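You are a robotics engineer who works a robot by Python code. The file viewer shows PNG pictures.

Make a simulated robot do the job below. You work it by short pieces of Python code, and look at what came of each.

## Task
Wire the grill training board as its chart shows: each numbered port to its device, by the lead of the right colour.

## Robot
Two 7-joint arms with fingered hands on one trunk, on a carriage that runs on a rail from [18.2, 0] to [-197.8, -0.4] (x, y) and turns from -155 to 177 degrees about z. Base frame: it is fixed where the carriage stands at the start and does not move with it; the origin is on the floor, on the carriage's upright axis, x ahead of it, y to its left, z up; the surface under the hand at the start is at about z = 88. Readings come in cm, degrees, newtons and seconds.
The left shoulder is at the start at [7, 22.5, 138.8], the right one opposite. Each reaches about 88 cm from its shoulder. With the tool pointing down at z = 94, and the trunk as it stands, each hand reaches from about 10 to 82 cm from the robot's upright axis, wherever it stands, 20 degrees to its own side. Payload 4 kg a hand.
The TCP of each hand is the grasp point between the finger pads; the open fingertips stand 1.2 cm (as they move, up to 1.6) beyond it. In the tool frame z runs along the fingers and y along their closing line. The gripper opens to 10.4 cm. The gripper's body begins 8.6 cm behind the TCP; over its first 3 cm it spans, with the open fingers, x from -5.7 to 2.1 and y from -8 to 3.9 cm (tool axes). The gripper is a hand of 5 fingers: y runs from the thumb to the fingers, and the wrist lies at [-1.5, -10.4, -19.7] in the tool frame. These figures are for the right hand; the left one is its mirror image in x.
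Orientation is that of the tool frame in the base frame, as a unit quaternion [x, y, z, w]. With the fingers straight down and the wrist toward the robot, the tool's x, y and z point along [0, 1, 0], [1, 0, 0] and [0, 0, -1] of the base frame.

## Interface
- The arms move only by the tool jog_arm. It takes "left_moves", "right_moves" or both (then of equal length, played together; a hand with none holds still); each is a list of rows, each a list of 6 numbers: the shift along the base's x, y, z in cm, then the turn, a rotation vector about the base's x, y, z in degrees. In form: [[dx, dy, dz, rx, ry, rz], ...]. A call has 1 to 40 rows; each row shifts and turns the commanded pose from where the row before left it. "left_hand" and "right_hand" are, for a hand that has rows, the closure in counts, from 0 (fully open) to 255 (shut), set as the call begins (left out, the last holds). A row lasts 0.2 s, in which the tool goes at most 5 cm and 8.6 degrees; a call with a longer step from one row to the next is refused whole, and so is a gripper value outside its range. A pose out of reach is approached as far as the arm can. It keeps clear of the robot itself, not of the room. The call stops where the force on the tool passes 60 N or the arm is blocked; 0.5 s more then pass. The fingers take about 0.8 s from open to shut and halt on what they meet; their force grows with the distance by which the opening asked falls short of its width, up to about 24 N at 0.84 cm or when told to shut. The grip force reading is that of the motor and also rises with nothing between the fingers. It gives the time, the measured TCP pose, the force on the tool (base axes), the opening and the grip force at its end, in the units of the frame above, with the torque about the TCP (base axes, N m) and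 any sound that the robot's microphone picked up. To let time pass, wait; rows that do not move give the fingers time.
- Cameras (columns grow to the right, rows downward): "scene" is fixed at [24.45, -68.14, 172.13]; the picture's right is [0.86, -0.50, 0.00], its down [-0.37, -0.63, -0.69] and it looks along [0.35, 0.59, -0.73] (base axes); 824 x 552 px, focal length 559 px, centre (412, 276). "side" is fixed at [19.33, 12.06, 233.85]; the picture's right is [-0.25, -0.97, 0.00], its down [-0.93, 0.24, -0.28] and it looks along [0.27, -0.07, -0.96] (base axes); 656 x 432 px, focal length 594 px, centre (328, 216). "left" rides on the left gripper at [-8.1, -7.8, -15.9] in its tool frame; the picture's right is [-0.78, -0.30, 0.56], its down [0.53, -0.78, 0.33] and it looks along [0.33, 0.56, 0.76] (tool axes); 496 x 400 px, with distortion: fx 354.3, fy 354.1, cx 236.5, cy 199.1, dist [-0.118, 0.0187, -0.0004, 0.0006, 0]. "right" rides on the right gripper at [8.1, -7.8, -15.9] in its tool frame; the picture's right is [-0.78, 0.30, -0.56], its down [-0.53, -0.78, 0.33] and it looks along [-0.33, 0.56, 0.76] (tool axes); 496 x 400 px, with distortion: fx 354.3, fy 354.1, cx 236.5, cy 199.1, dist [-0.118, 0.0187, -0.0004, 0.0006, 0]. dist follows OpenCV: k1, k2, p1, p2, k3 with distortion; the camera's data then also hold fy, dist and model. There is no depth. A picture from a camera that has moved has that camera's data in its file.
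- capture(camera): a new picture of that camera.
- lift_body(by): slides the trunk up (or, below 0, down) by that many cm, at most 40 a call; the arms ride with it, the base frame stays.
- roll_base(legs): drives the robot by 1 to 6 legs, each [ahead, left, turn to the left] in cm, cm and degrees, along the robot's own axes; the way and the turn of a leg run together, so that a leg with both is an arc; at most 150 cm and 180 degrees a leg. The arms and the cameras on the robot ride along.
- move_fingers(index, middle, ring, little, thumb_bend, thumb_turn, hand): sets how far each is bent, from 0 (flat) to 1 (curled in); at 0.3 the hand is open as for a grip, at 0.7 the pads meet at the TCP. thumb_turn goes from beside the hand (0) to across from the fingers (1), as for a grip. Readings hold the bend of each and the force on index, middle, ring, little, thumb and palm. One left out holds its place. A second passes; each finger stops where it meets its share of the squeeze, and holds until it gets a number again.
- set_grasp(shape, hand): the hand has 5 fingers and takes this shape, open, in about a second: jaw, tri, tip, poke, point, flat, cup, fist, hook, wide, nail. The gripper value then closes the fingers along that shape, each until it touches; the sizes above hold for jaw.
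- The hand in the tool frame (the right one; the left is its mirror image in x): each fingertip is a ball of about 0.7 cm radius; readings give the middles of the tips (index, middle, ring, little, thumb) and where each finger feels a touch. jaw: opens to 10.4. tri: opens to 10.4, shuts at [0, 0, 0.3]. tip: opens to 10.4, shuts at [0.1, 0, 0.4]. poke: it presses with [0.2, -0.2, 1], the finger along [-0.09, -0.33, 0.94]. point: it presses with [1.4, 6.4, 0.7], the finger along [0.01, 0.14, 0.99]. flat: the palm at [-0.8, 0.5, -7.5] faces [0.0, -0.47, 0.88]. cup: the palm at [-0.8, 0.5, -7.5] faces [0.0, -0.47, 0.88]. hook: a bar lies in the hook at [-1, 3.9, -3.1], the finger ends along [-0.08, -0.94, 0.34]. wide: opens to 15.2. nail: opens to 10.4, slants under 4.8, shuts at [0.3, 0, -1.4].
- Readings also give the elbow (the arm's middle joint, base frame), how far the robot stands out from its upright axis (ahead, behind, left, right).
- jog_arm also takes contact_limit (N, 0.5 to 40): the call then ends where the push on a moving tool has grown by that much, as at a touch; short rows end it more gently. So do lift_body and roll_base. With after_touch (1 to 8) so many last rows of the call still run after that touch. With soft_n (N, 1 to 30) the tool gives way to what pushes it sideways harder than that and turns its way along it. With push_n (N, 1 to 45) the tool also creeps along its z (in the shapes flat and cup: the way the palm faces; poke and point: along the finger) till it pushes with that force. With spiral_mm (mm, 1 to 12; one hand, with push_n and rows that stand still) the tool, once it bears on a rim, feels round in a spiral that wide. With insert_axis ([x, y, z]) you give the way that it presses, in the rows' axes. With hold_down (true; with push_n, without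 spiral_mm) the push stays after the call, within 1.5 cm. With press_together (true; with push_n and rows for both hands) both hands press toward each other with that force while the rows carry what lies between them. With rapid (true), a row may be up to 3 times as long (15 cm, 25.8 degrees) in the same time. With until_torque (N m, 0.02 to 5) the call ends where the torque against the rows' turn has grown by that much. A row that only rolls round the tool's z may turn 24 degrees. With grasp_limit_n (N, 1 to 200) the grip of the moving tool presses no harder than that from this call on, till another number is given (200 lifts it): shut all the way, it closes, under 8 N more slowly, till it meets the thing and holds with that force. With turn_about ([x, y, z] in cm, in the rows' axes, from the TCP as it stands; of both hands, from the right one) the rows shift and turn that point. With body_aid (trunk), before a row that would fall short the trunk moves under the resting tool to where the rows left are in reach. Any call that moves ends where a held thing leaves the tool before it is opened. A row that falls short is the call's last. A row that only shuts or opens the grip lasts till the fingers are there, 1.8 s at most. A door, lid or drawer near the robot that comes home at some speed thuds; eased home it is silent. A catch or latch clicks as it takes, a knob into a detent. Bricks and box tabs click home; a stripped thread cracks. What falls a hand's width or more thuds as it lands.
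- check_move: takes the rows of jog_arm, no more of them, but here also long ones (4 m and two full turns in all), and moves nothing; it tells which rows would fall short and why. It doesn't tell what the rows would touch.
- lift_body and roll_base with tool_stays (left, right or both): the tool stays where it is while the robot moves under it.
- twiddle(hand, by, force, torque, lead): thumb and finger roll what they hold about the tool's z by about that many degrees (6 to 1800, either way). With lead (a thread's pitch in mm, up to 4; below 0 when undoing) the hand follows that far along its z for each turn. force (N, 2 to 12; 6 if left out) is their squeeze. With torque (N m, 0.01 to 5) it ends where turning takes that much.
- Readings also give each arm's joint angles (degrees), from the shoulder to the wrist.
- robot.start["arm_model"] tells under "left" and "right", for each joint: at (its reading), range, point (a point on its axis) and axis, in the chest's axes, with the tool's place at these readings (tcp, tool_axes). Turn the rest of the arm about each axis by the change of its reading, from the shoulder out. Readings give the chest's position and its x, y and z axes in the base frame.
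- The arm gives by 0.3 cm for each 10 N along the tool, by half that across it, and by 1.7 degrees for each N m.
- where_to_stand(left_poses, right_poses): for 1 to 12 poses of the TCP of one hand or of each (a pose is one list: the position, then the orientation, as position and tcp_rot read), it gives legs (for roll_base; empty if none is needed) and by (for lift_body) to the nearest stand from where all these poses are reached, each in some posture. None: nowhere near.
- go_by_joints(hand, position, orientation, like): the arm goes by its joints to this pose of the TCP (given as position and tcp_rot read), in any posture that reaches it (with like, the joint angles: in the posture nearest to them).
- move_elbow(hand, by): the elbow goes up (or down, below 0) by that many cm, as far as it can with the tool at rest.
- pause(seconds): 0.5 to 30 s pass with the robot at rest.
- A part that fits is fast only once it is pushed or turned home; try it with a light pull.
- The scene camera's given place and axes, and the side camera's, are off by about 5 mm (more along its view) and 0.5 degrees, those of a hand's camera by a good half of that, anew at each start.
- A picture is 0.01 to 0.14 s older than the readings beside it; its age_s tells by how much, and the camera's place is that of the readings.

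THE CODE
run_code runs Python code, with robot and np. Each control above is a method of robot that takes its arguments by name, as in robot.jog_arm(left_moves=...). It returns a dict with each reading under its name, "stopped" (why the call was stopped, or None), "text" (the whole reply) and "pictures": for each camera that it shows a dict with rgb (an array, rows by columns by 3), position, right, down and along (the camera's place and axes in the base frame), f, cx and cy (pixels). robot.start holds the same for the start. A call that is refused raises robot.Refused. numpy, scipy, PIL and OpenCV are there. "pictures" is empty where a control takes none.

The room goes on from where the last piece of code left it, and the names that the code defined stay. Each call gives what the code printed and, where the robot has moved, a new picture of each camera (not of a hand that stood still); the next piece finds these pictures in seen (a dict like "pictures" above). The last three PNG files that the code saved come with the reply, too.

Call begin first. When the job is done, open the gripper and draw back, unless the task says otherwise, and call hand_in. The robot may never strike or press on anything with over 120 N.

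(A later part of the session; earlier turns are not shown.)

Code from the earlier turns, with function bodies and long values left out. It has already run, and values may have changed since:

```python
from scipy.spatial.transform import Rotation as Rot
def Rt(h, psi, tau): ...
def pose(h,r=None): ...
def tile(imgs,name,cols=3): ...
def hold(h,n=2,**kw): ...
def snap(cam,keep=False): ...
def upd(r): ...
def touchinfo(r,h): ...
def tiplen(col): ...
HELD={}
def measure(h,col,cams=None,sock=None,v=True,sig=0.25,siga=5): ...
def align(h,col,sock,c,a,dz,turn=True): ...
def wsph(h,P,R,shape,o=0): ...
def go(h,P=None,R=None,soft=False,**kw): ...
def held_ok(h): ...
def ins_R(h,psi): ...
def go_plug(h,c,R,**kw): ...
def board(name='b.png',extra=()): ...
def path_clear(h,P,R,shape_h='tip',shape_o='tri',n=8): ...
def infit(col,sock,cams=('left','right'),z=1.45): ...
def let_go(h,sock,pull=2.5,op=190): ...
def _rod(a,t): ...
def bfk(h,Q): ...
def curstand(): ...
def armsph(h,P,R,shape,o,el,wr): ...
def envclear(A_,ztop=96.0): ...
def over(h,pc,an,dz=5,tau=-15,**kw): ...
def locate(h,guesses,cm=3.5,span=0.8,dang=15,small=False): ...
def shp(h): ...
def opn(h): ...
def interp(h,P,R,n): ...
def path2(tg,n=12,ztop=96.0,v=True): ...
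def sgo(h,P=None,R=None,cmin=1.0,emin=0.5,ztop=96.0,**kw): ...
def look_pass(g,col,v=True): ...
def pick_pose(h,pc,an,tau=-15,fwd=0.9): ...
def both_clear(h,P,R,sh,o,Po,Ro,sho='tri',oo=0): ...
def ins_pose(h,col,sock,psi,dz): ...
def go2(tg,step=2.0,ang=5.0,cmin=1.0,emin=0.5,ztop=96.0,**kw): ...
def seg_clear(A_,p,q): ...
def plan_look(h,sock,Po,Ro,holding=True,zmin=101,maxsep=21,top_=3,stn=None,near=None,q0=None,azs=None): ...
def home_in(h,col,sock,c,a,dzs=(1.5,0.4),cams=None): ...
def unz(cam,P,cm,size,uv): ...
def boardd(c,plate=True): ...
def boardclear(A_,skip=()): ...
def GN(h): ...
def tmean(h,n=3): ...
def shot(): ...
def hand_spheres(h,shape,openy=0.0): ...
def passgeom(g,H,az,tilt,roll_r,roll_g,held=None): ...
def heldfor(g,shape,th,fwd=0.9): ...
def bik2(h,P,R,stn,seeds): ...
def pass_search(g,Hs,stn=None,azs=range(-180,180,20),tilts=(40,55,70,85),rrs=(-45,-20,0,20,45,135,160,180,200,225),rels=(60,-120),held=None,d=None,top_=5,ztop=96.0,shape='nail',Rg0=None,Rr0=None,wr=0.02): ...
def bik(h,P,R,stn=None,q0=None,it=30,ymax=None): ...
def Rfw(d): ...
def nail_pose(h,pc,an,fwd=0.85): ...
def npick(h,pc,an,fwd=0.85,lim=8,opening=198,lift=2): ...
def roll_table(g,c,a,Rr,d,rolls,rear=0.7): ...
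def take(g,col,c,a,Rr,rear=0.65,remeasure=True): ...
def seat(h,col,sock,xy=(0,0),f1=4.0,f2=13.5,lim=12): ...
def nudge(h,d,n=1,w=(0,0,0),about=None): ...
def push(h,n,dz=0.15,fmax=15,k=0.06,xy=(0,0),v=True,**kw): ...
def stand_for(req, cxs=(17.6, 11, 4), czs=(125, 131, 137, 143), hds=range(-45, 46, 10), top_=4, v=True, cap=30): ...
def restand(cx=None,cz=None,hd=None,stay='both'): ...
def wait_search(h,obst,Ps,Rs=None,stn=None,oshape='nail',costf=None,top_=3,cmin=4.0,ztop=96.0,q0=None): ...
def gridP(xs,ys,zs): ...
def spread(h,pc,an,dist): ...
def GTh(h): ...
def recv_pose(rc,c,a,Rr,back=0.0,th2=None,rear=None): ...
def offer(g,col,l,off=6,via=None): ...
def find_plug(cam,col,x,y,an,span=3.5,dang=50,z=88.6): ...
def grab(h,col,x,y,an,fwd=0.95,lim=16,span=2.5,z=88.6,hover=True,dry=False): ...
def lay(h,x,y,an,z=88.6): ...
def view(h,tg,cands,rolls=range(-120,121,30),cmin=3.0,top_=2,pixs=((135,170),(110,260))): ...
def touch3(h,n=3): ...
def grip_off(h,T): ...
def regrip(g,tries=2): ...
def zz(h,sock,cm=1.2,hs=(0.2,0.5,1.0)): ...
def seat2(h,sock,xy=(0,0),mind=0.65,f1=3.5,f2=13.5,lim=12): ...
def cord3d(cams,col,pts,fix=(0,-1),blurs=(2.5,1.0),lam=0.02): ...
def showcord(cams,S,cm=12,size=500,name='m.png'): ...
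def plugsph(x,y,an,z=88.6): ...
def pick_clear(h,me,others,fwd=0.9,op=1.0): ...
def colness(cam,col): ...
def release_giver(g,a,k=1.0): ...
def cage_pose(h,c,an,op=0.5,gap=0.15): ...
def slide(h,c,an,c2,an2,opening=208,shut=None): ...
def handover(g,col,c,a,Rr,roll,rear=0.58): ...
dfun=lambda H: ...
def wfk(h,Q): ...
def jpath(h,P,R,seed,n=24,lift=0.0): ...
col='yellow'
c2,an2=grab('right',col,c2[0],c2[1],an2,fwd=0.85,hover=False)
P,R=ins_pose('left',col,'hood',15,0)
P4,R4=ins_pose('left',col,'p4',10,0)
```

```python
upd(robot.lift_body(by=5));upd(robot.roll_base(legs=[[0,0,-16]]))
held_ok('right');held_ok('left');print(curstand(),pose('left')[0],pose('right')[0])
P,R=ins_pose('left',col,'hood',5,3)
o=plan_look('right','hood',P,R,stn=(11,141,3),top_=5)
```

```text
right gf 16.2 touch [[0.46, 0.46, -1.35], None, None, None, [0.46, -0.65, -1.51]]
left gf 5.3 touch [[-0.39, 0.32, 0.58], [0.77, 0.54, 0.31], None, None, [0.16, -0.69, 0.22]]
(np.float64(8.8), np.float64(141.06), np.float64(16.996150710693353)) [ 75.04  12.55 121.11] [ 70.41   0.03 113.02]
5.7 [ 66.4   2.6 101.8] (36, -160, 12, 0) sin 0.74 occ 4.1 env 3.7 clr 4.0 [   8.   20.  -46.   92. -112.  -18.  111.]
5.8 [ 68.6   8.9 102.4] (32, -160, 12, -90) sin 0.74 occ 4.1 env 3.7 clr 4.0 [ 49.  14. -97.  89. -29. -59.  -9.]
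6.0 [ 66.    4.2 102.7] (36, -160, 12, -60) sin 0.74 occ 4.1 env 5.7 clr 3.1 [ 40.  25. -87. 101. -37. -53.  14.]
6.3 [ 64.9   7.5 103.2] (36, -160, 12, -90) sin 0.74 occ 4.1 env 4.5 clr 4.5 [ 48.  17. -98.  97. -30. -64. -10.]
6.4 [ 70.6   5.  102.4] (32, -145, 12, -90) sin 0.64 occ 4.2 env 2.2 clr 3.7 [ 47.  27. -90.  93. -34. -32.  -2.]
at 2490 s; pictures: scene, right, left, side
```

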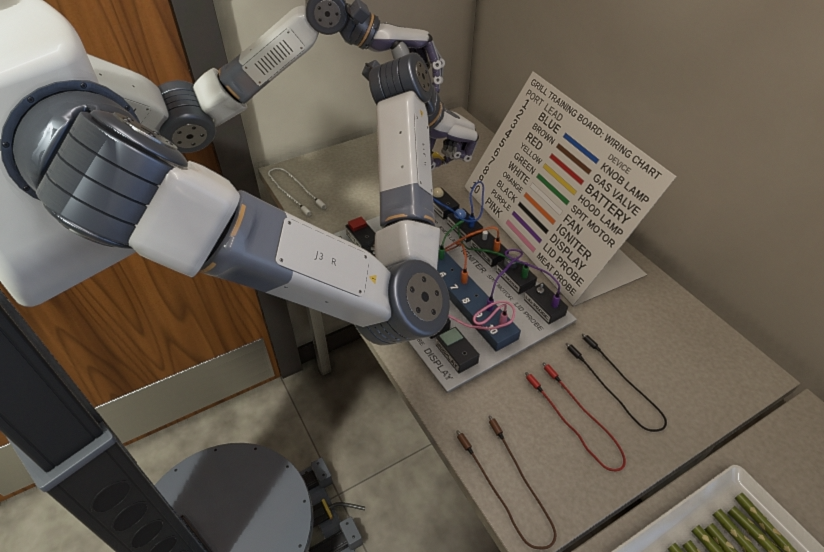

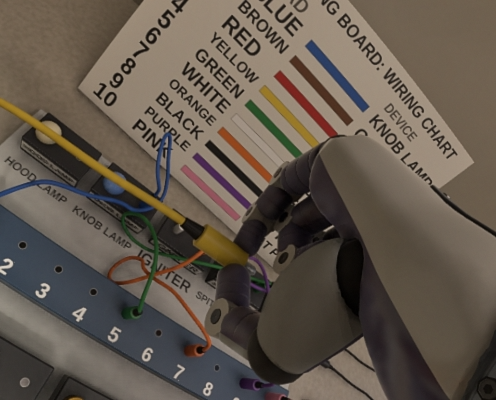

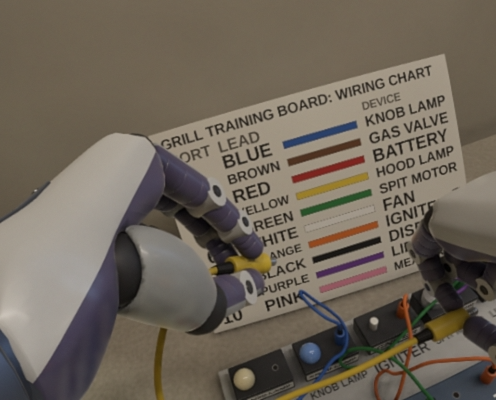

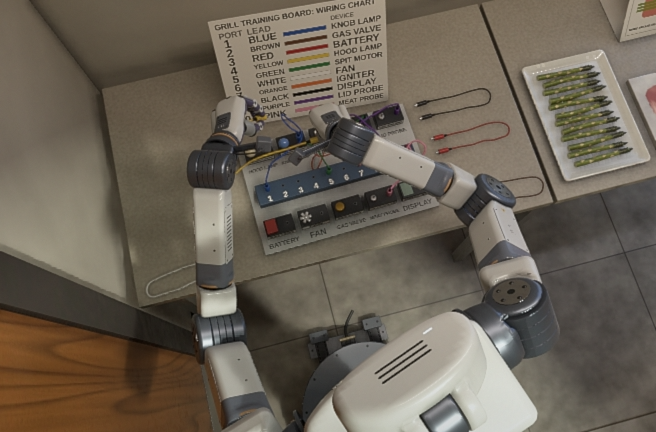

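```python
o=plan_look('right','hood',P,R,stn=(11,141,3),top_=0,azs=range(-175,-59,10),maxsep=22)
Rn=pose('right')[1]
for x in o[:25]: print('%.1f'%x[0],x[1].round(1),x[3],'sin %.2f occ %.1f env %.1f clr %.1f'%x[4:8],'cord',x[2][:,0].round(2),'rot %.0f'%np.degrees(Rot.from_matrix(x[2]@Rn.T).magnitude()),x[8].round())
```

```text
5.1 [ 64.4   7.8 102.6] (36, -175, 12, 0) sin 0.84 occ 4.0 env 4.7 clr 3.6 cord [-0.29  0.79 -0.54] rot 68 [ 23.  17. -74.  92. -71. -52.  68.]
5.3 [ 65.3   5.2 102.6] (36, -175, 20, 30) sin 0.78 occ 3.6 env 4.5 clr 3.7 cord [-0.21  0.98 -0.06] rot 54 [ 13.  15. -60.  94. -73. -49.  90.]
5.5 [ 65.5   4.2 102.1] (36, -165, 12, 0) sin 0.77 occ 4.0 env 4.1 clr 5.3 cord [-0.41  0.81 -0.42] rot 69 [ 12.  20. -55.  93. -91. -28.  87.]
5.6 [ 68.2  10.3 102.3] (32, -165, 12, -90) sin 0.77 occ 4.0 env 3.4 clr 4.1 cord [-0.16 -0.41 -0.9 ] rot 121 [ 50.   8. -99.  85. -27. -66. -10.]
5.7 [ 65.3   4.1 101.7] (36, -175, 28, 60) sin 0.71 occ 3.0 env 3.8 clr 5.1 cord [0.02 0.91 0.4 ] rot 54 [  8.   9. -52.  94. -69. -54. 107.]
5.8 [ 66.6   2.2 101.8] (36, -165, 20, 30) sin 0.70 occ 3.6 env 3.7 clr 3.3 cord [-0.33  0.94  0.08] rot 56 [  2.  12. -38.  94. -88. -22. 102.]
6.0 [ 69.1   7.5 102.4] (32, -155, 12, -90) sin 0.71 occ 4.1 env 3.9 clr 4.0 cord [-0.14 -0.34 -0.93] rot 121 [ 49.  19. -96.  92. -31. -51.  -7.]
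6.1 [ 64.4   9.3 103.2] (36, -165, 12, -90) sin 0.77 occ 4.0 env 4.2 clr 4.3 cord [-0.16 -0.41 -0.9 ] rot 121 [  48.   11. -100.   93.  -28.  -72.  -12.]
6.1 [ 66.3   4.  103.2] (36, -155, 12, -30) sin 0.71 occ 4.1 env 5.5 clr 3.9 cord [-0.5   0.48 -0.72] rot 86 [ 12.  23. -47.  97. -65.  -4.  44.]
6.2 [ 64.   12.9 103. ] (36, -175, 12, -90) sin 0.84 occ 4.0 env 3.4 clr 3.4 cord [-0.21 -0.48 -0.85] rot 120 [  47.   -2. -100.   81.  -25.  -82.  -16.]
6.3 [ 66.9   2.7 102.5] (36, -155, 12, -60) sin 0.71 occ 4.1 env 5.5 clr 3.6 cord [-0.35  0.13 -0.93] rot 96 [ 37.  29. -82. 101. -38. -43.  16.]
6.4 [ 70.6   5.  102.4] (32, -145, 12, -90) sin 0.64 occ 4.2 env 2.2 clr 3.7 cord [-0.14 -0.27 -0.95] rot 122 [ 47.  27. -90.  93. -34. -32.  -2.]
6.5 [ 67.6   8.7 101. ] (32, -145, 12, -90) sin 0.64 occ 4.2 env 2.2 clr 5.0 cord [-0.13 -0.33 -0.93] rot 131 [ 50.  27. -92.  92. -26. -18. -10.]
6.6 [ 65.6   5.9 103.2] (36, -155, 12, -90) sin 0.71 occ 4.1 env 4.8 clr 4.4 cord [-0.14 -0.34 -0.93] rot 121 [ 47.  23. -96. 100. -32. -56.  -9.]
6.7 [ 63.2   9.9 101.2] (36, -155, 12, -90) sin 0.71 occ 4.1 env 2.9 clr 6.0 cord [-0.13 -0.42 -0.9 ] rot 130 [ 49.  23. -97. 100. -23. -42. -17.]
6.9 [ 66.5   3.9 103.3] (36, -145, 12, -60) sin 0.64 occ 4.2 env 5.1 clr 3.5 cord [-0.42  0.09 -0.9 ] rot 108 [ 30.  34. -67.  97. -36.  -2.  12.]
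6.9 [ 68.6  11.  103. ] (32, -155, 20, -120) sin 0.62 occ 3.7 env 2.9 clr 3.5 cord [ 0.02 -0.77 -0.64] rot 148 [  57.   11. -103.   89.  -12.  -59.  -39.]
7.1 [ 67.4   2.7 103.2] (36, -145, 12, -90) sin 0.64 occ 4.2 env 5.2 clr 4.3 cord [-0.14 -0.27 -0.95] rot 122 [ 45.  33. -90. 101. -35. -35.  -4.]
7.2 [ 64.4   6.4 101.9] (36, -145, 12, -90) sin 0.64 occ 4.2 env 4.1 clr 5.8 cord [-0.13 -0.33 -0.93] rot 131 [ 48.  33. -92. 100. -26. -21. -12.]
7.4 [ 65.3   5.5 102.5] (36, -145, 12, -120) sin 0.64 occ 4.2 env 2.0 clr 7.1 cord [ 0.16 -0.63 -0.76] rot 148 [  51.   26. -103.  100.  -34.  -48.  -27.]
7.6 [ 65.2   9.5 104.3] (36, -155, 20, -120) sin 0.62 occ 3.7 env 4.3 clr 4.4 cord [ 0.02 -0.77 -0.64] rot 148 [  57.   14. -104.   99.  -13.  -65.  -40.]
7.6 [ 66.3   3.2 102.4] (36, -135, 12, -90) sin 0.60 occ 4.3 env 2.4 clr 5.5 cord [-0.17 -0.26 -0.95] rot 132 [ 46.  38. -85.  95. -27.   3.  -8.]
7.7 [ 69.6   8.5 103.4] (32, -145, 20, -120) sin 0.55 occ 3.8 env 3.6 clr 3.9 cord [ 0.08 -0.69 -0.71] rot 149 [  59.   20. -102.   94.  -13.  -44.  -37.]
7.8 [ 67.2   2.5 102.8] (36, -135, 12, -120) sin 0.60 occ 4.3 env 2.4 clr 4.2 cord [ 0.2  -0.54 -0.82] rot 149 [ 51.  35. -98.  99. -41. -27. -18.]
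8.1 [ 69.   -0.7 101.4] (36, -115, 12, -120) sin 0.58 occ 4.2 env 2.0 clr 4.1 cord [ 0.14 -0.39 -0.91] rot 159 [ 53.  38. -85.  78. -32.  35. -19.]
at 2490 s; pictures: none, as the robot has not moved
```

```python
Lk=o[1]
go2({'left':(P+[-2,2,14],R),'right':([67,0,108],None)},step=1.5,ang=4)
restand(cx=11,cz=141,hd=4)
go2({'left':(P+[0,0,6],R),'right':(Lk[1]+[0,0,1],Lk[2])},step=1.5,ang=4)
held_ok('right');held_ok('left')
c,a,tip,ims=measure('left',col,['left','right'],'hood');tile(ims,'m.png')
```

```text
path: hands 1.4 (end 1.4) | left marg 11 ely 31 env [22.8 14.8 17.3 14.6] | right marg 20 ely -28 env [20.7 12.7 25.5 46.6]
left p [ 78.55  14.37 112.29] z [-0.02  0.41 -0.91] y [ 0.99 -0.09 -0.06] F [0.2, -0.8, -0.2] w 0.54 gf 4.1 q [71.3, -10.3, -70.0, 45.4, 25.2, -73.6, 25.4] elb [41.34, 25.23, 131.14] stop: None
right p [ 67.05  -0.02 108.01] z [-0.  0. -1.] y [ 0.99  0.13 -0.  ] F [-1.1, -0.6, 0.6] w 0.62 gf 15.7 q [31.8, 29.2, -38.3, 110.6, 15.3, -92.0, 50.7] elb [43.01, -29.26, 115.81] stop: None
stand [ 11.2 141.    4.9] elbows [46.58, 31.08, 127.66] [41.48, -28.04, 115.3]
path: hands 1.4 (end 8.9) | left marg 29 ely 31 env [14.8  6.8 11.6 14.2] | right marg 24 ely -28 env [13.1  5.1 25.9 40.6]
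left p [ 80.52  12.19 104.37] z [-0.02  0.41 -0.91] y [ 0.99 -0.09 -0.06] F [0.5, -1.1, -0.7] w 0.57 gf 4.2 q [61.5, 5.6, -69.4, 58.8, 18.8, -75.7, 35.0] elb [46.12, 27.19, 125.1] stop: None
right p [ 65.2    5.3  103.67] z [ 0.79  0.14 -0.59] y [0.57 0.17 0.81] F [0.9, -0.6, -1.3] w 0.55 gf 15.7 q [17.2, 18.7, -65.0, 97.4, -68.7, -56.0, 89.7] elb [31.45, -29.95, 110.12] stop: None
right gf 16.0 touch [[0.49, 0.53, -1.34], None, None, None, [0.61, -0.66, -1.38]]
left gf 3.8 touch [[-0.43, 0.25, 0.55], [0.59, 0.53, 0.25], None, None, [0.18, -0.53, 0.26]]
meas tip [ 80.44  12.4  101.15] axis [ 0.01  0.02 -1.  ] ('off', array([-0.08, -0.  ,  9.15])) [[8.6, 3.1, 2.9], [9.2, 7.2, 0.1]] nref [2, 2] tool [-0.25 -0.07  0.94] [-0.39  0.07  0.92] gf 4.4
at 2506 s; pictures: scene, right, left, side, m.png
```

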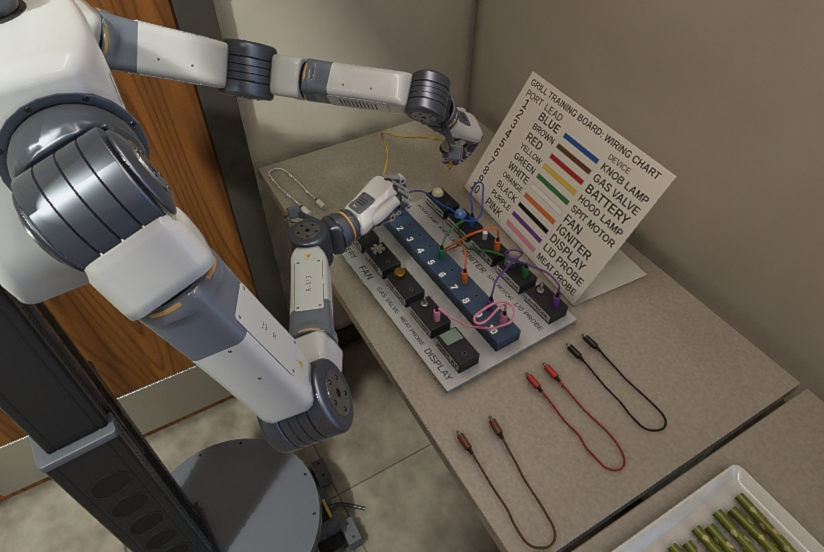

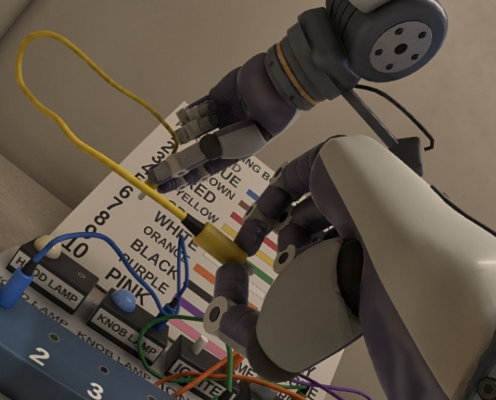

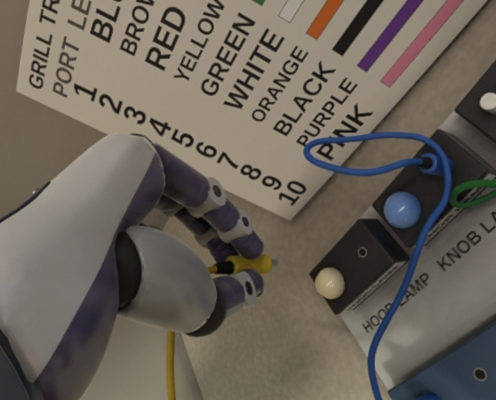

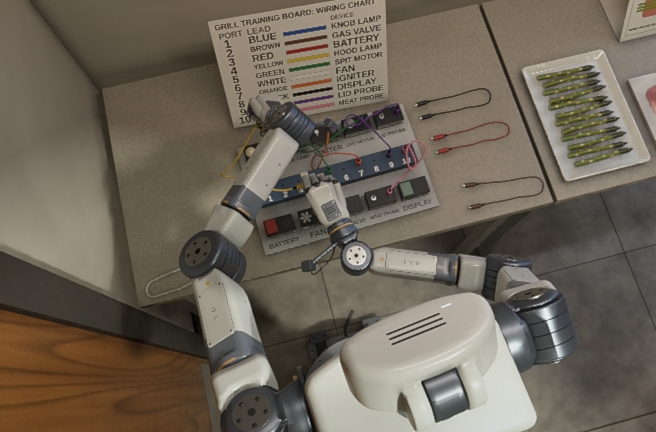

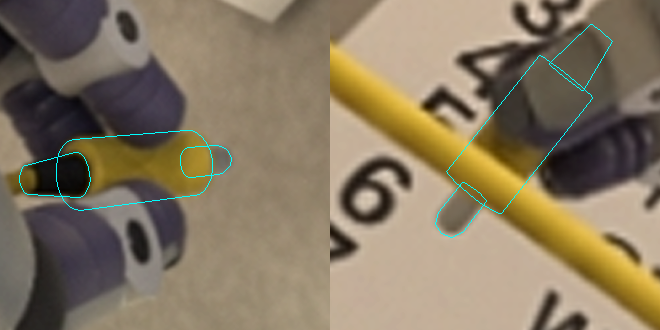

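```python
c,a,ims=home_in('left',col,'hood',c,a,dzs=(4,1.4,0.45))
print(touchinfo(hold('left',2),'left'))
tile(ims+zz('left','hood'),'m.png',2)
```

```text
meas tip [80.44 12.4  95.97] axis [-0.06 -0.07 -1.  ] ('off', array([-0.08, -0.01,  3.97])) [[7.0, 5.0, 1.8], [10.7, 4.8, 0.9]] nref [1, 2] tool [-0.12 -0.01  0.98] [-0.46  0.02  0.89] gf 4.0
meas tip [80.75 12.43 93.42] axis [ 0.07  0.03 -1.  ] ('off', array([0.23, 0.03, 1.42])) [[6.2, 6.2, 2.0], [8.7, 9.3, 0.2]] nref [1, 2] tool [-0.08  0.06  0.96] [-0.43  0.09  0.9 ] gf 3.7
meas tip [80.44 12.49 92.42] axis [ 0.03  0.08 -1.  ] ('off', array([-0.08,  0.08,  0.42])) [[6.5, 5.5, 2.6], [8.3, 8.1, -0.1]] nref [1, 2] tool [-0.14 -0.02  0.92] [-0.35  0.12  0.93] gf 4.5
{'left_mean force': [-0.23, -0.24, -0.04], 'left_finger forces': [1.0, 4.1, 0.0, 0.1, 4.1, 0.1], 'left_touch': [[-0.4, 0.32, 0.6], [0.58, 0.57, 0.32], None, None, [0.09, -0.61, 0.26]]}
at 2516 s; pictures: scene, left, side, m.png
```

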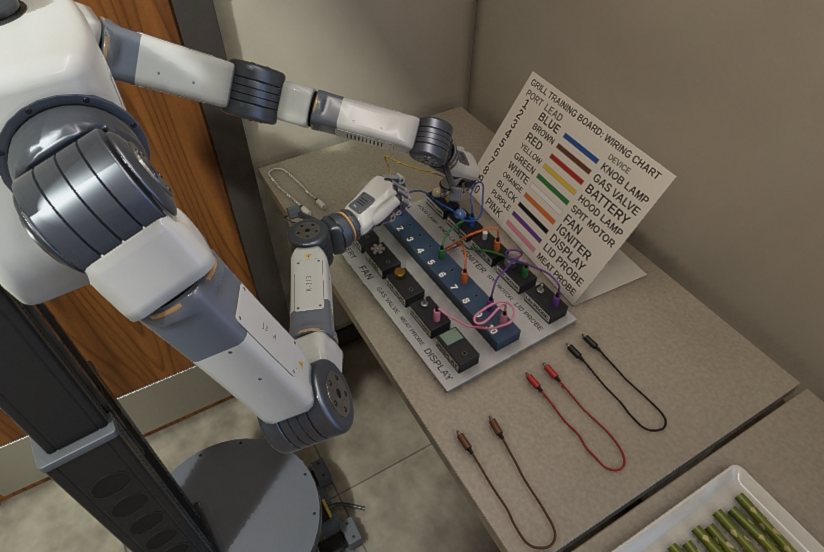

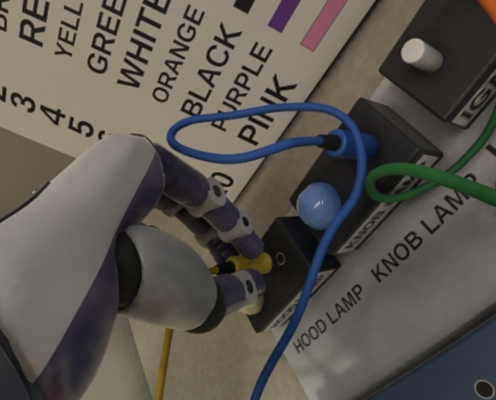

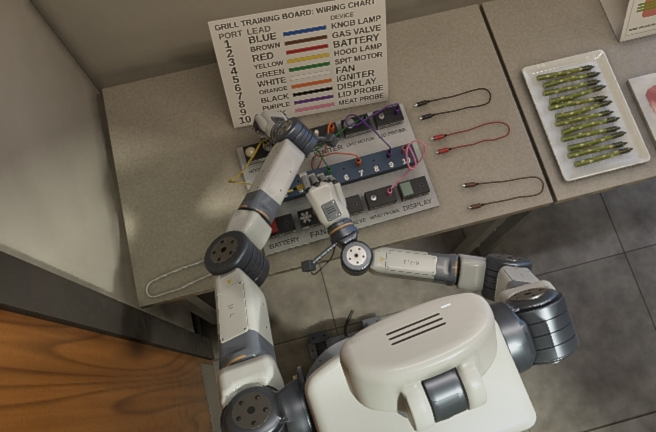

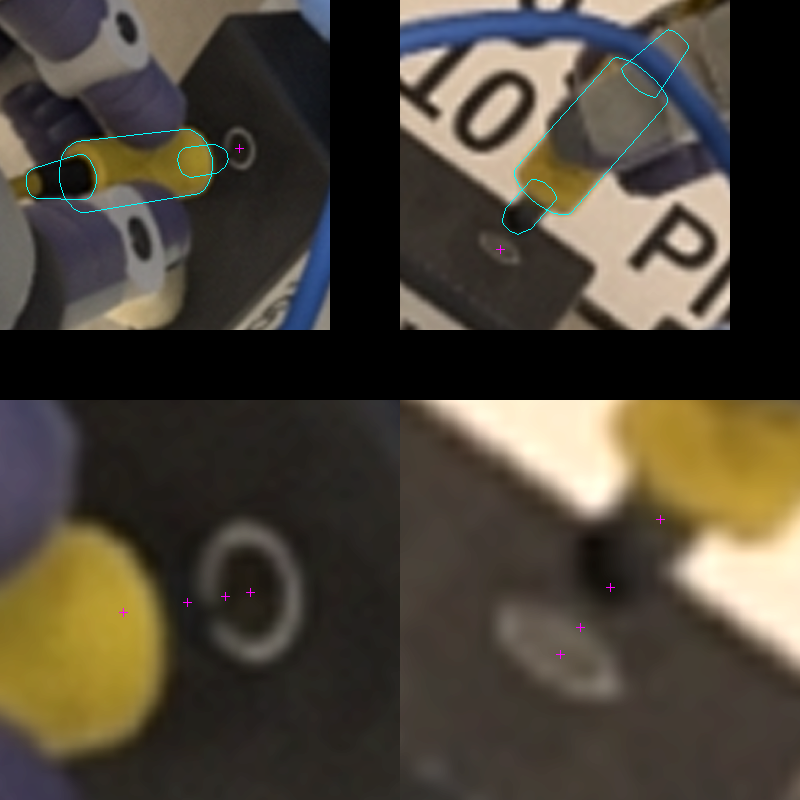

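```python
tip=c+a*tiplen(col);a_=np.array([0.02,0.055,-1]);a_/=np.linalg.norm(a_)
align('left',col,'hood',tip-a_*tiplen(col),a_,0.3)
ims=zz('left','hood')
s=seat2('left','hood',mind=0.6)
tile(ims+zz('left','hood',2.0),'m.png',2)
```

```text
entered 0.84 {'left_mean force': [0.08, 0.15, 3.85], 'left_finger forces': [1.4, 6.3, 0.1, 0.0, 6.7, 0.1], 'left_touch': [[-0.39, 0.24, 0.49], [0.58, 0.55, 0.3], None, None, [0.26, -0.62, 0.32]]}
0 [80.65 12.13 94.74] F [ 0.17 -0.23  4.76] ff [4.0, 11.0, 12.0] ty [0.29, 0.52, -0.59]
1 [80.78 12.07 94.56] F [-0.03 -0.37  5.62] ff [3.5, 10.0, 11.5] ty [0.28, 0.54, -0.6]
2 [80.78 12.06 94.52] F [-0.29 -0.37  7.09] ff [3.2, 8.7, 11.0] ty [0.26, 0.58, -0.47]
3 [80.69 12.09 94.55] F [-0.49 -0.31  8.15] ff [3.1, 9.0, 11.3] ty [0.36, 0.64, -0.49]
4 [80.69 12.1  94.5 ] F [-0.56 -0.49  9.88] ff [3.3, 9.3, 11.5] ty [0.34, 0.7, -0.5]
5 [80.71 12.09 94.35] F [-0.68 -0.31 13.02] ff [3.1, 9.5, 12.6] ty [0.25, 0.6, -0.5]
6 [80.71 12.08 94.32] F [-1.45 -0.67 13.83] ff [3.5, 10.1, 12.9] ty [0.31, 0.59, -0.54]
NO SNAP travel 1.33
at 2531 s; pictures: scene, left, side, m.png
```

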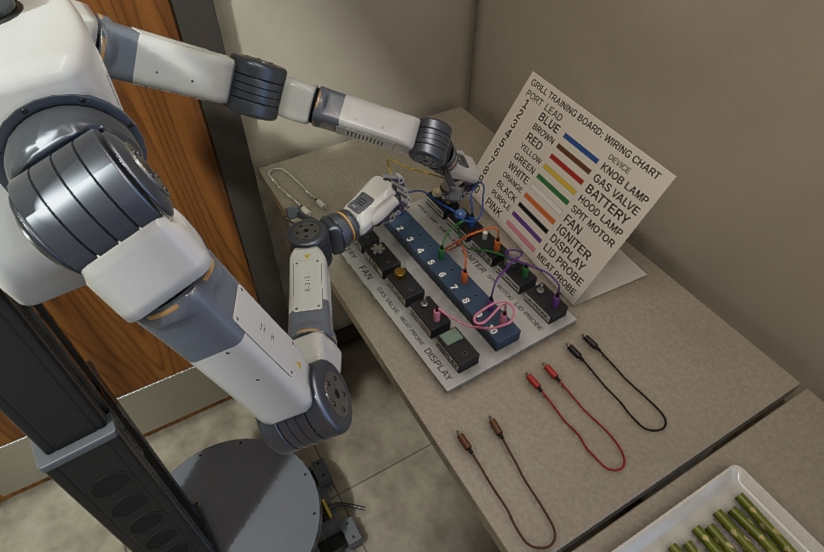

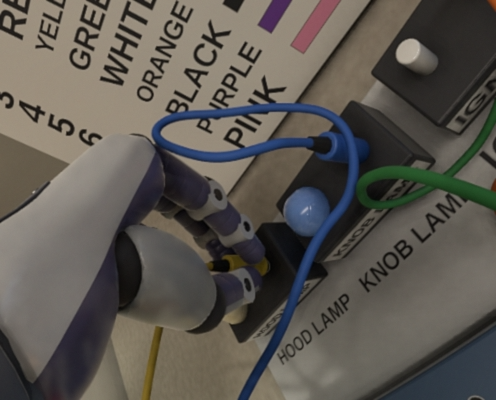

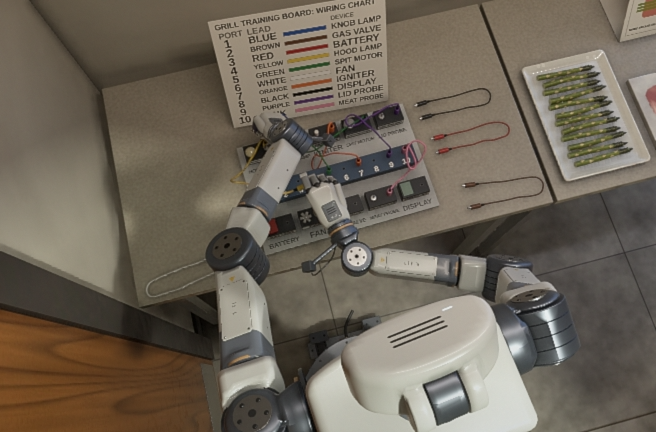

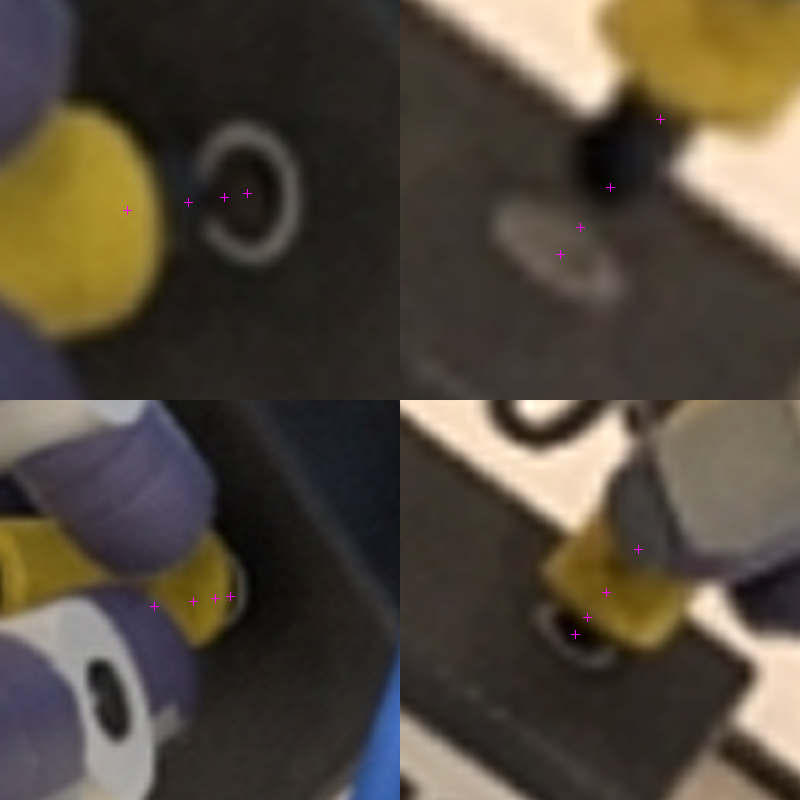

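```python
s=push('left',4,0.12,17,xy=(-0.08,-0.03));print(s)
tile(zz('left','hood',2.0),'m.png',2)
```

```text
>> heard: snap
0 [80.56 12.05 93.95] F [ 0.09 -0.3  10.05] ff [3.8, 9.7, 11.5] ty [0.33, 0.56, -0.58]
True
at 2532 s; pictures: scene, left, side, m.png
```

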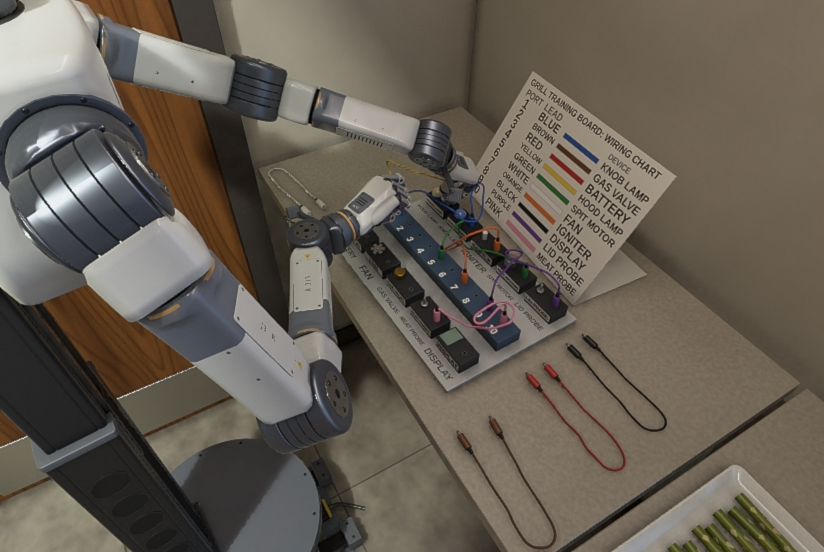

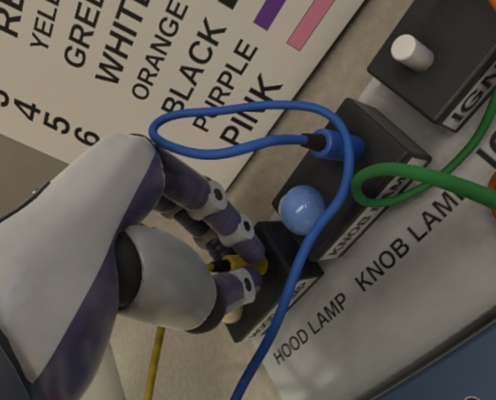

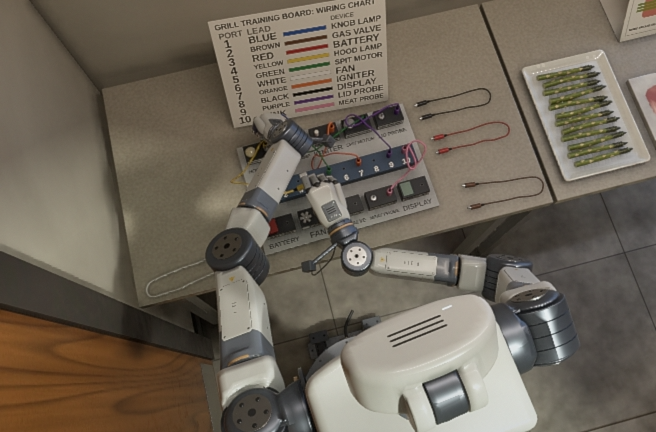

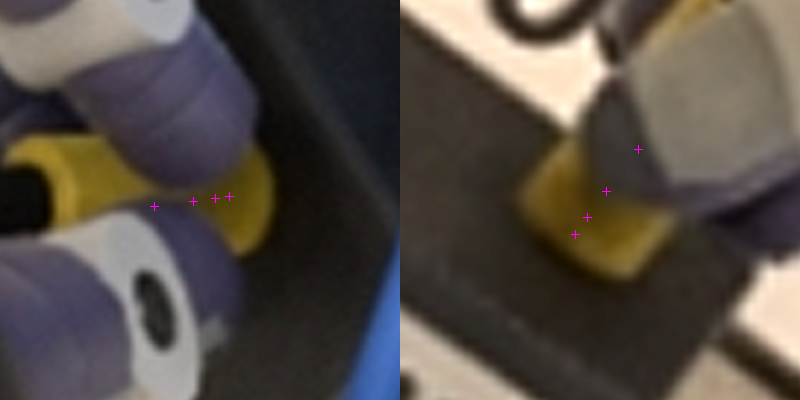

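```python
print(let_go('left','hood'))
p=pose('left')[0]
go('left',p+[-1,-1.0,4],None,step=1,v=False,contact_limit=3)
go('left',[77,12,110],None,step=1.5,v=False,contact_limit=3)
held_ok('right')
```

```text
pull [-0.54, -0.38, -3.62] rose 0.12 gf 11.7
open 2.64 [0.0, 0.0, 0.1, 0.0, 0.1, 0.0]
[80.67 12.14 98.21] None
True
right gf 15.6 touch [[0.41, 0.37, -1.11], None, None, None, [0.41, -0.66, -1.28]]
at 2547 s; pictures: scene, left, side
```

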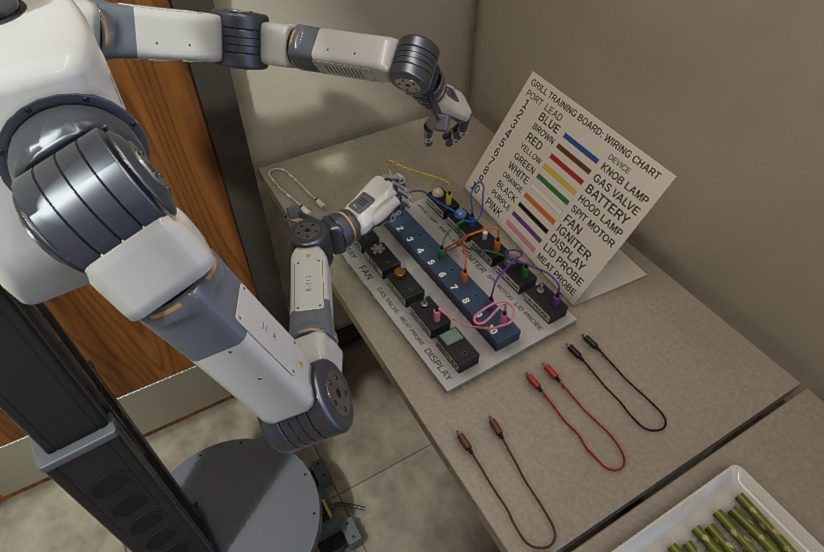

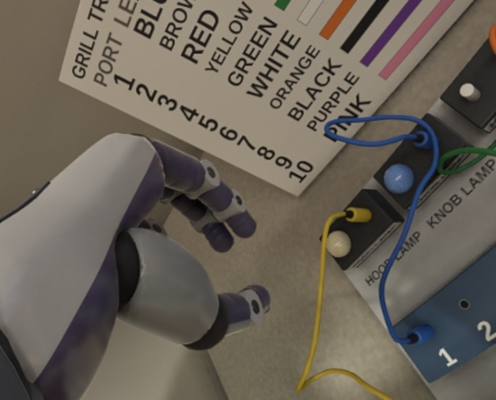

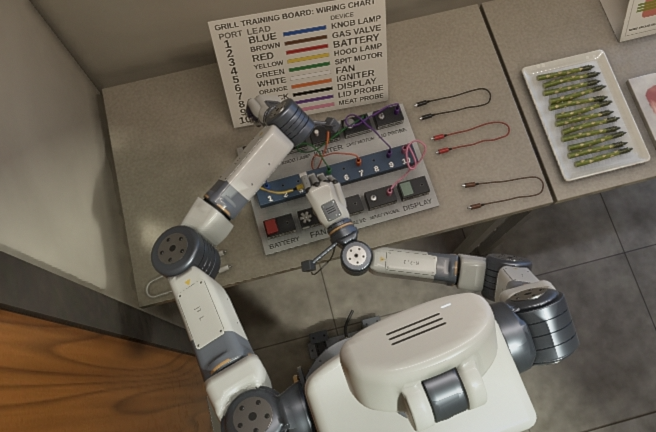

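```python
cam=[snap('right'),snap('left')]
c,a,tip,ims=measure('right',col,['right','left'],sig=0.2);tile(ims,'m.png')
Hs=gridP((66,70),(8,13),(106,))
out=pass_search('right',Hs,azs=range(-140,21,20),tilts=(40,55,70),rrs=(-20,0,15,30,45),rels=(-127,-120,60),d=(0,0.85,-0.5),Rg0=pose('right')[1],Rr0=pose('left')[1],top_=8,ztop=98)
```

```text
meas tip [ 64.34   4.04 104.22] axis [ 0.12 -0.99  0.09]  [[17.2, 5.6, 3.3], [0.0, 0.0, 0.0]] nref [2, 1] tool [ 1.21 -0.18 -1.05] [-1.   -0.03 -0.09] gf 16.6
2.7 (array([ 66.,   8., 106.]), -60, 40, 45, 172) marg 30 env 4.6 ley 31 cord -20 far 3.0 rot 90 45 [ 41.  21. -50.  72.  95. -52.   5.] [  9.  14. -31. 114.  -2. -51.  28.]
2.7 (array([ 66.,  13., 106.]), -60, 40, 45, 172) marg 29 env 4.6 ley 34 cord -20 far 3.0 rot 90 45 [ 43.  15. -53.  68.  93. -50.   7.] [  7.  19. -25. 115.   7. -49.  24.]
2.7 (array([ 70.,   8., 106.]), -60, 40, 45, 172) marg 35 env 4.6 ley 30 cord -20 far 3.0 rot 90 45 [ 46.  16. -49.  59.  98. -56.  -2.] [ 14.  12. -30. 106.   1. -50.  27.]
2.7 (array([ 70.,  13., 106.]), -60, 40, 45, 172) marg 33 env 4.6 ley 33 cord -20 far 3.0 rot 90 45 [ 48.  10. -51.  55.  97. -53.  -1.] [ 13.  17. -26. 108.   9. -48.  23.]
2.8 (array([ 66.,   8., 106.]), -80, 40, 30, 157) marg 34 env 4.1 ley 33 cord -21 far 3.0 rot 93 45 [ 42.  24. -54.  76.  90. -49.  24.] [ 15.  16. -28. 110.  21. -57.  19.]
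2.8 (array([ 66.,  13., 106.]), -80, 40, 30, 157) marg 33 env 4.1 ley 36 cord -21 far 3.0 rot 93 45 [ 44.  18. -57.  73.  87. -47.  28.] [ 13.  22. -23. 111.  29. -56.  14.]
2.8 (array([ 70.,   8., 106.]), -80, 40, 30, 157) marg 38 env 4.1 ley 32 cord -21 far 3.0 rot 93 45 [ 46.  19. -52.  65.  94. -52.  17.] [ 20.  15. -28. 102.  23. -55.  16.]
2.8 (array([ 70.,  13., 106.]), -80, 40, 30, 157) marg 36 env 4.1 ley 35 cord -21 far 3.0 rot 93 45 [ 48.  13. -55.  61.  91. -50.  19.] [ 19.  20. -24. 103.  31. -54.  12.]
at 2548 s; pictures: scene, side, m.png
```

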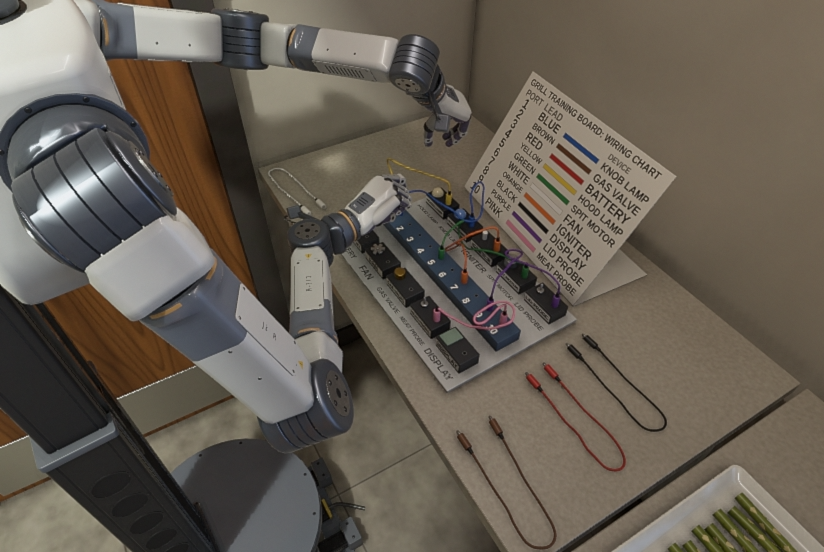

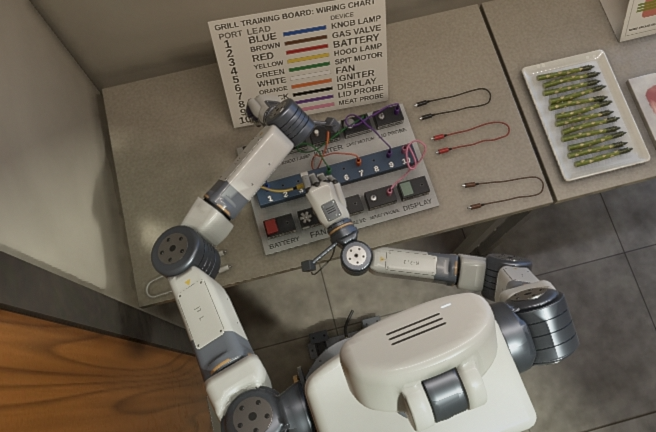

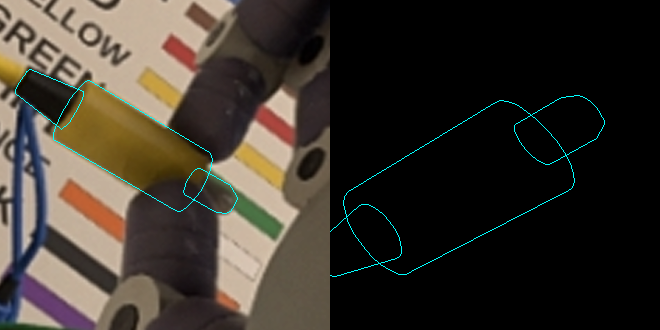

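```python
l2=(np.array([70,9,106.]),-70,42,36,163)
a,Pg,Rg,Pr,Rr=passgeom('right',*l2);print(Pg,Pr,Rr[:,2])
Rd=Rt('right',0,0)
path2({'left':(Pr-11*Rr[:,2]+[3,6,0],Rr),'right':(np.array([67,1,106.]),Rd)})
path2({'left':(Pr-11*Rr[:,2],Rr),'right':(Pg,Rg)})
```

```text
[ 69.83   9.07 104.4 ] [ 69.7    9.54 106.61] [ 0.34 -0.3  -0.89]
path: hands 5.4 (end 7.2) | left marg 29 ely 39 env [20.2 12.2 16.7  6.5] | right marg 22 ely -24 env [13.2  5.2 25.  40.5]
path: hands 4.6 (end 8.9) | left marg 22 ely 39 env [20.2 12.2 16.7  6.5] | right marg 40 ely -30 env [13.2  5.2 17.1 40.5]
at 2548 s; pictures: none, as the robot has not moved
```

```python
go2({'left':(Pr-11*Rr[:,2],Rr),'right':(Pg,Rg)},step=1.5,ang=4)
c,a,Rr=offer('right',col,l2)
```

```text
path: hands 4.6 (end 8.9) | left marg 22 ely 39 env [20.2 12.2 16.7  6.5] | right marg 40 ely -30 env [13.2  5.2 17.1 40.5]
left p [ 65.69  12.7  116.56] z [ 0.34 -0.29 -0.89] y [ 0.91 -0.14  0.39] F [-0.8, 0.2, 0.2] w 2.64 gf 0.1 q [23.4, 28.0, -29.5, 122.2, 22.2, -64.8, 34.1] elb [28.76, 39.36, 113.69] stop: None
right p [ 69.89   9.2  104.36] z [-0.54  0.62 -0.57] y [ 0.82  0.55 -0.17] F [0.2, -1.1, 0.1] w 0.63 gf 16.0 q [57.9, 20.9, -75.4, 60.6, 115.9, -43.6, 4.8] elb [48.61, -29.86, 123.88] stop: None
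path: hands 8.9 (end 8.9) | right marg 42 ely -29 env [14.5  8.5 17.  45.7]
right p [ 70.06   9.21 104.33] z [-0.54  0.62 -0.57] y [ 0.82  0.55 -0.18] F [-0.7, -0.1, -0.3] w 0.63 gf 16.1 q [57.7, 21.1, -75.2, 60.6, 116.2, -43.9, 4.7] elb [48.65, -29.81, 123.99] stop: None
right gf 15.7 touch [[0.21, 0.4, -0.98], None, None, None, [0.32, -0.7, -1.16]]
path: hands 5.0 (end 5.0) | left marg 22 ely 38 env [22.1 14.1 26.8  7.1]
left p [ 67.76  11.44 111.96] z [ 0.34 -0.3  -0.89] y [ 0.91 -0.13  0.39] F [0.2, 0.6, 0.7] w 2.88 gf 0.0 q [21.1, 24.8, -31.9, 114.6, 17.9, -56.9, 33.1] elb [27.85, 37.39, 112.52] stop: None
meas tip [ 70.47   7.44 104.5 ] axis [ 0.27 -0.68 -0.68]  [[19.8, 1.5, 3.7], [17.2, 2.4, 3.1]] nref [2, 4] tool [ 1.28 -0.6  -0.98] [-0.98 -0.03 -0.18] gf 15.8
c [ 69.86   8.97 106.03] cord [-0.43  0.2   0.88] 2.09 angle to rear 32
-20 clr 0.32 cord -56 166 marg 37 | -10 clr 0.26 cord -34 169 marg 38 | 0 clr 0.18 cord -5 170 marg 39 | 10 clr 0.11 cord 25 170 marg 40 | 20 clr 0.04 cord 49 167 marg 42 |
at 2564 s; pictures: scene, right, left, side, m.png
```

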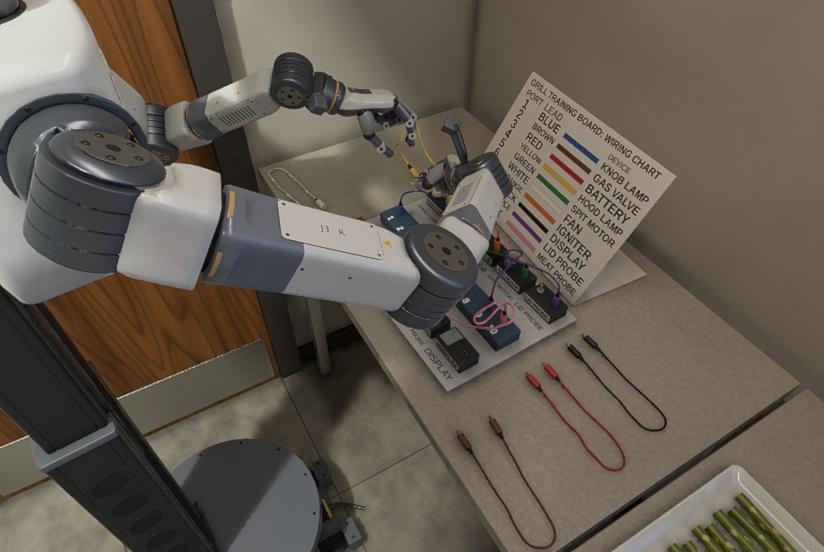

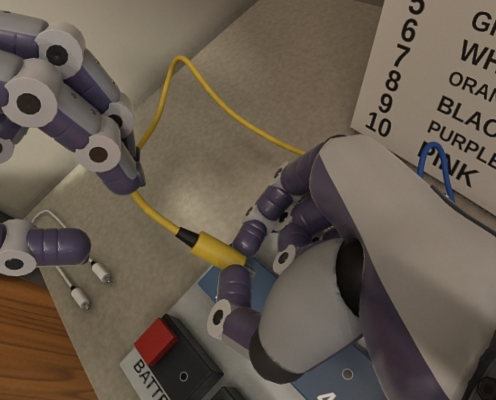

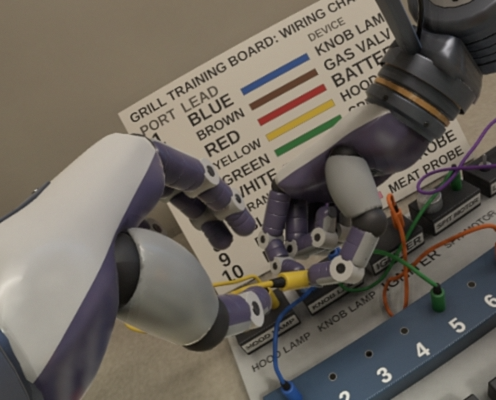

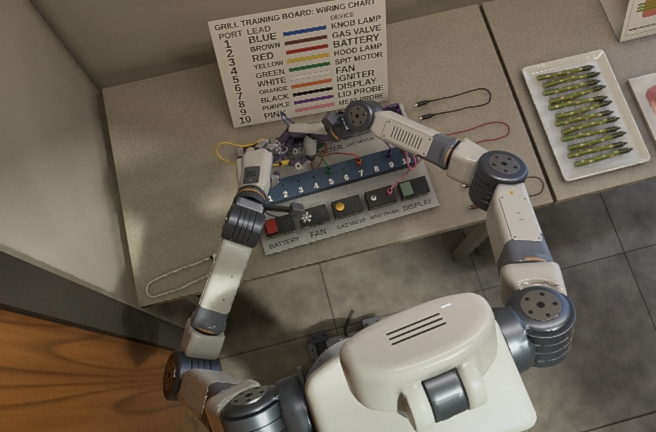

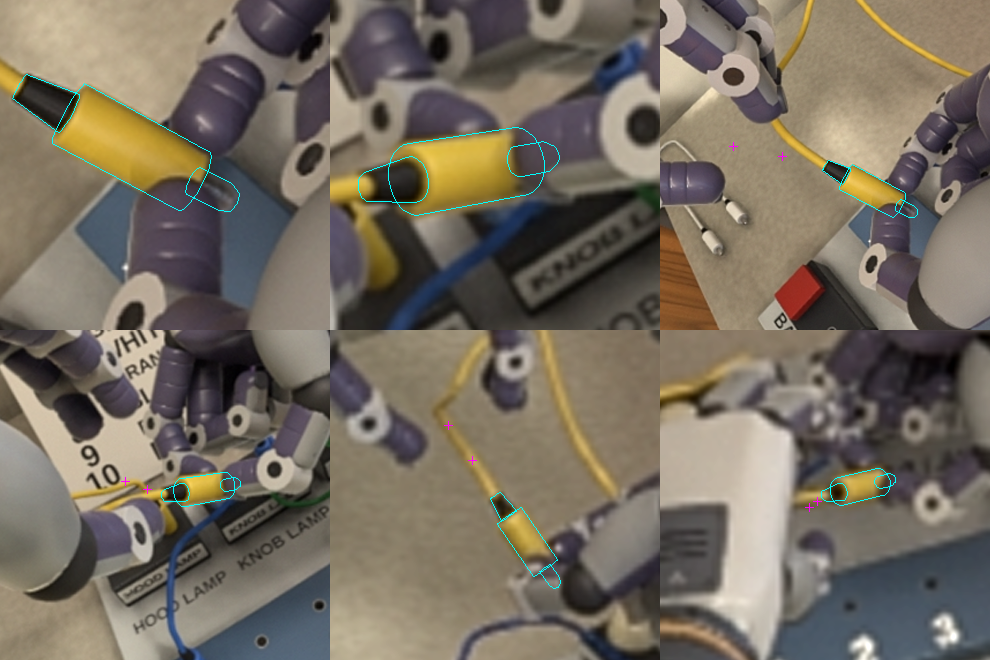

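```python
ok,c,a=handover('right',col,c,a,Rr,-8)
```

```text
path: hands 4.9 (end 4.9) | left marg 29 ely 37 env [21.1 17.1 26.   8.1]
meas tip [ 70.48   7.52 104.43] axis [ 0.28 -0.67 -0.69]  [[19.7, 1.5, 3.6], [14.6, 2.9, 2.7]] nref [2, 4] tool [ 1.27 -0.56 -0.91] [-0.98 -0.02 -0.18] gf 16.0
moved [-0.    0.06 -0.06]
clr 0.21
closed [4.5, 5.1, 0.1, 0.0, 6.9, 0.0] [[-0.61, 0.46, 0.6], [0.54, 0.5, 0.3], None, None, [0.04, -0.51, 0.5]] giver [14.7, 0.1, 0.1, 0.1, 14.6, 0.0] [[0.16, 0.39, -1.04], None, None, None, [0.48, -0.63, -1.23]]
touch [[-0.62, 0.53, 0.62], [0.49, 0.52, 0.29], [0.03, -0.5, 0.39]] centre [0.11 0.12] mid-index -0.01
True True
[('knob_p', 7.53), ('knob_p', 7.22), ('ign_p', 8.23)] [13.4, 13.8, 13.4]
released 5.8 [3.8, 4.7, 0.0, 0.0, 7.0, 0.0] [[-0.53, 0.52, 0.45], [0.5, 0.52, 0.24], None, None, [0.03, -0.52, 0.36]]
held 6.0 [3.7, 4.7, 0.0, 0.0, 7.0, 0.0] [[-0.51, 0.47, 0.53], [0.53, 0.54, 0.35], None, None, [0.04, -0.51, 0.36]]
meas tip [ 70.51   7.67 104.16] axis [ 0.33 -0.6  -0.73]  [[8.0, 2.9, 1.9], [15.2, 5.0, 1.6]] nref [4, 2] tool [-0.3   0.08  0.93] [-0.28  0.03  0.96] gf 5.8
at 2581 s; pictures: scene, right, left, side, m.png
```

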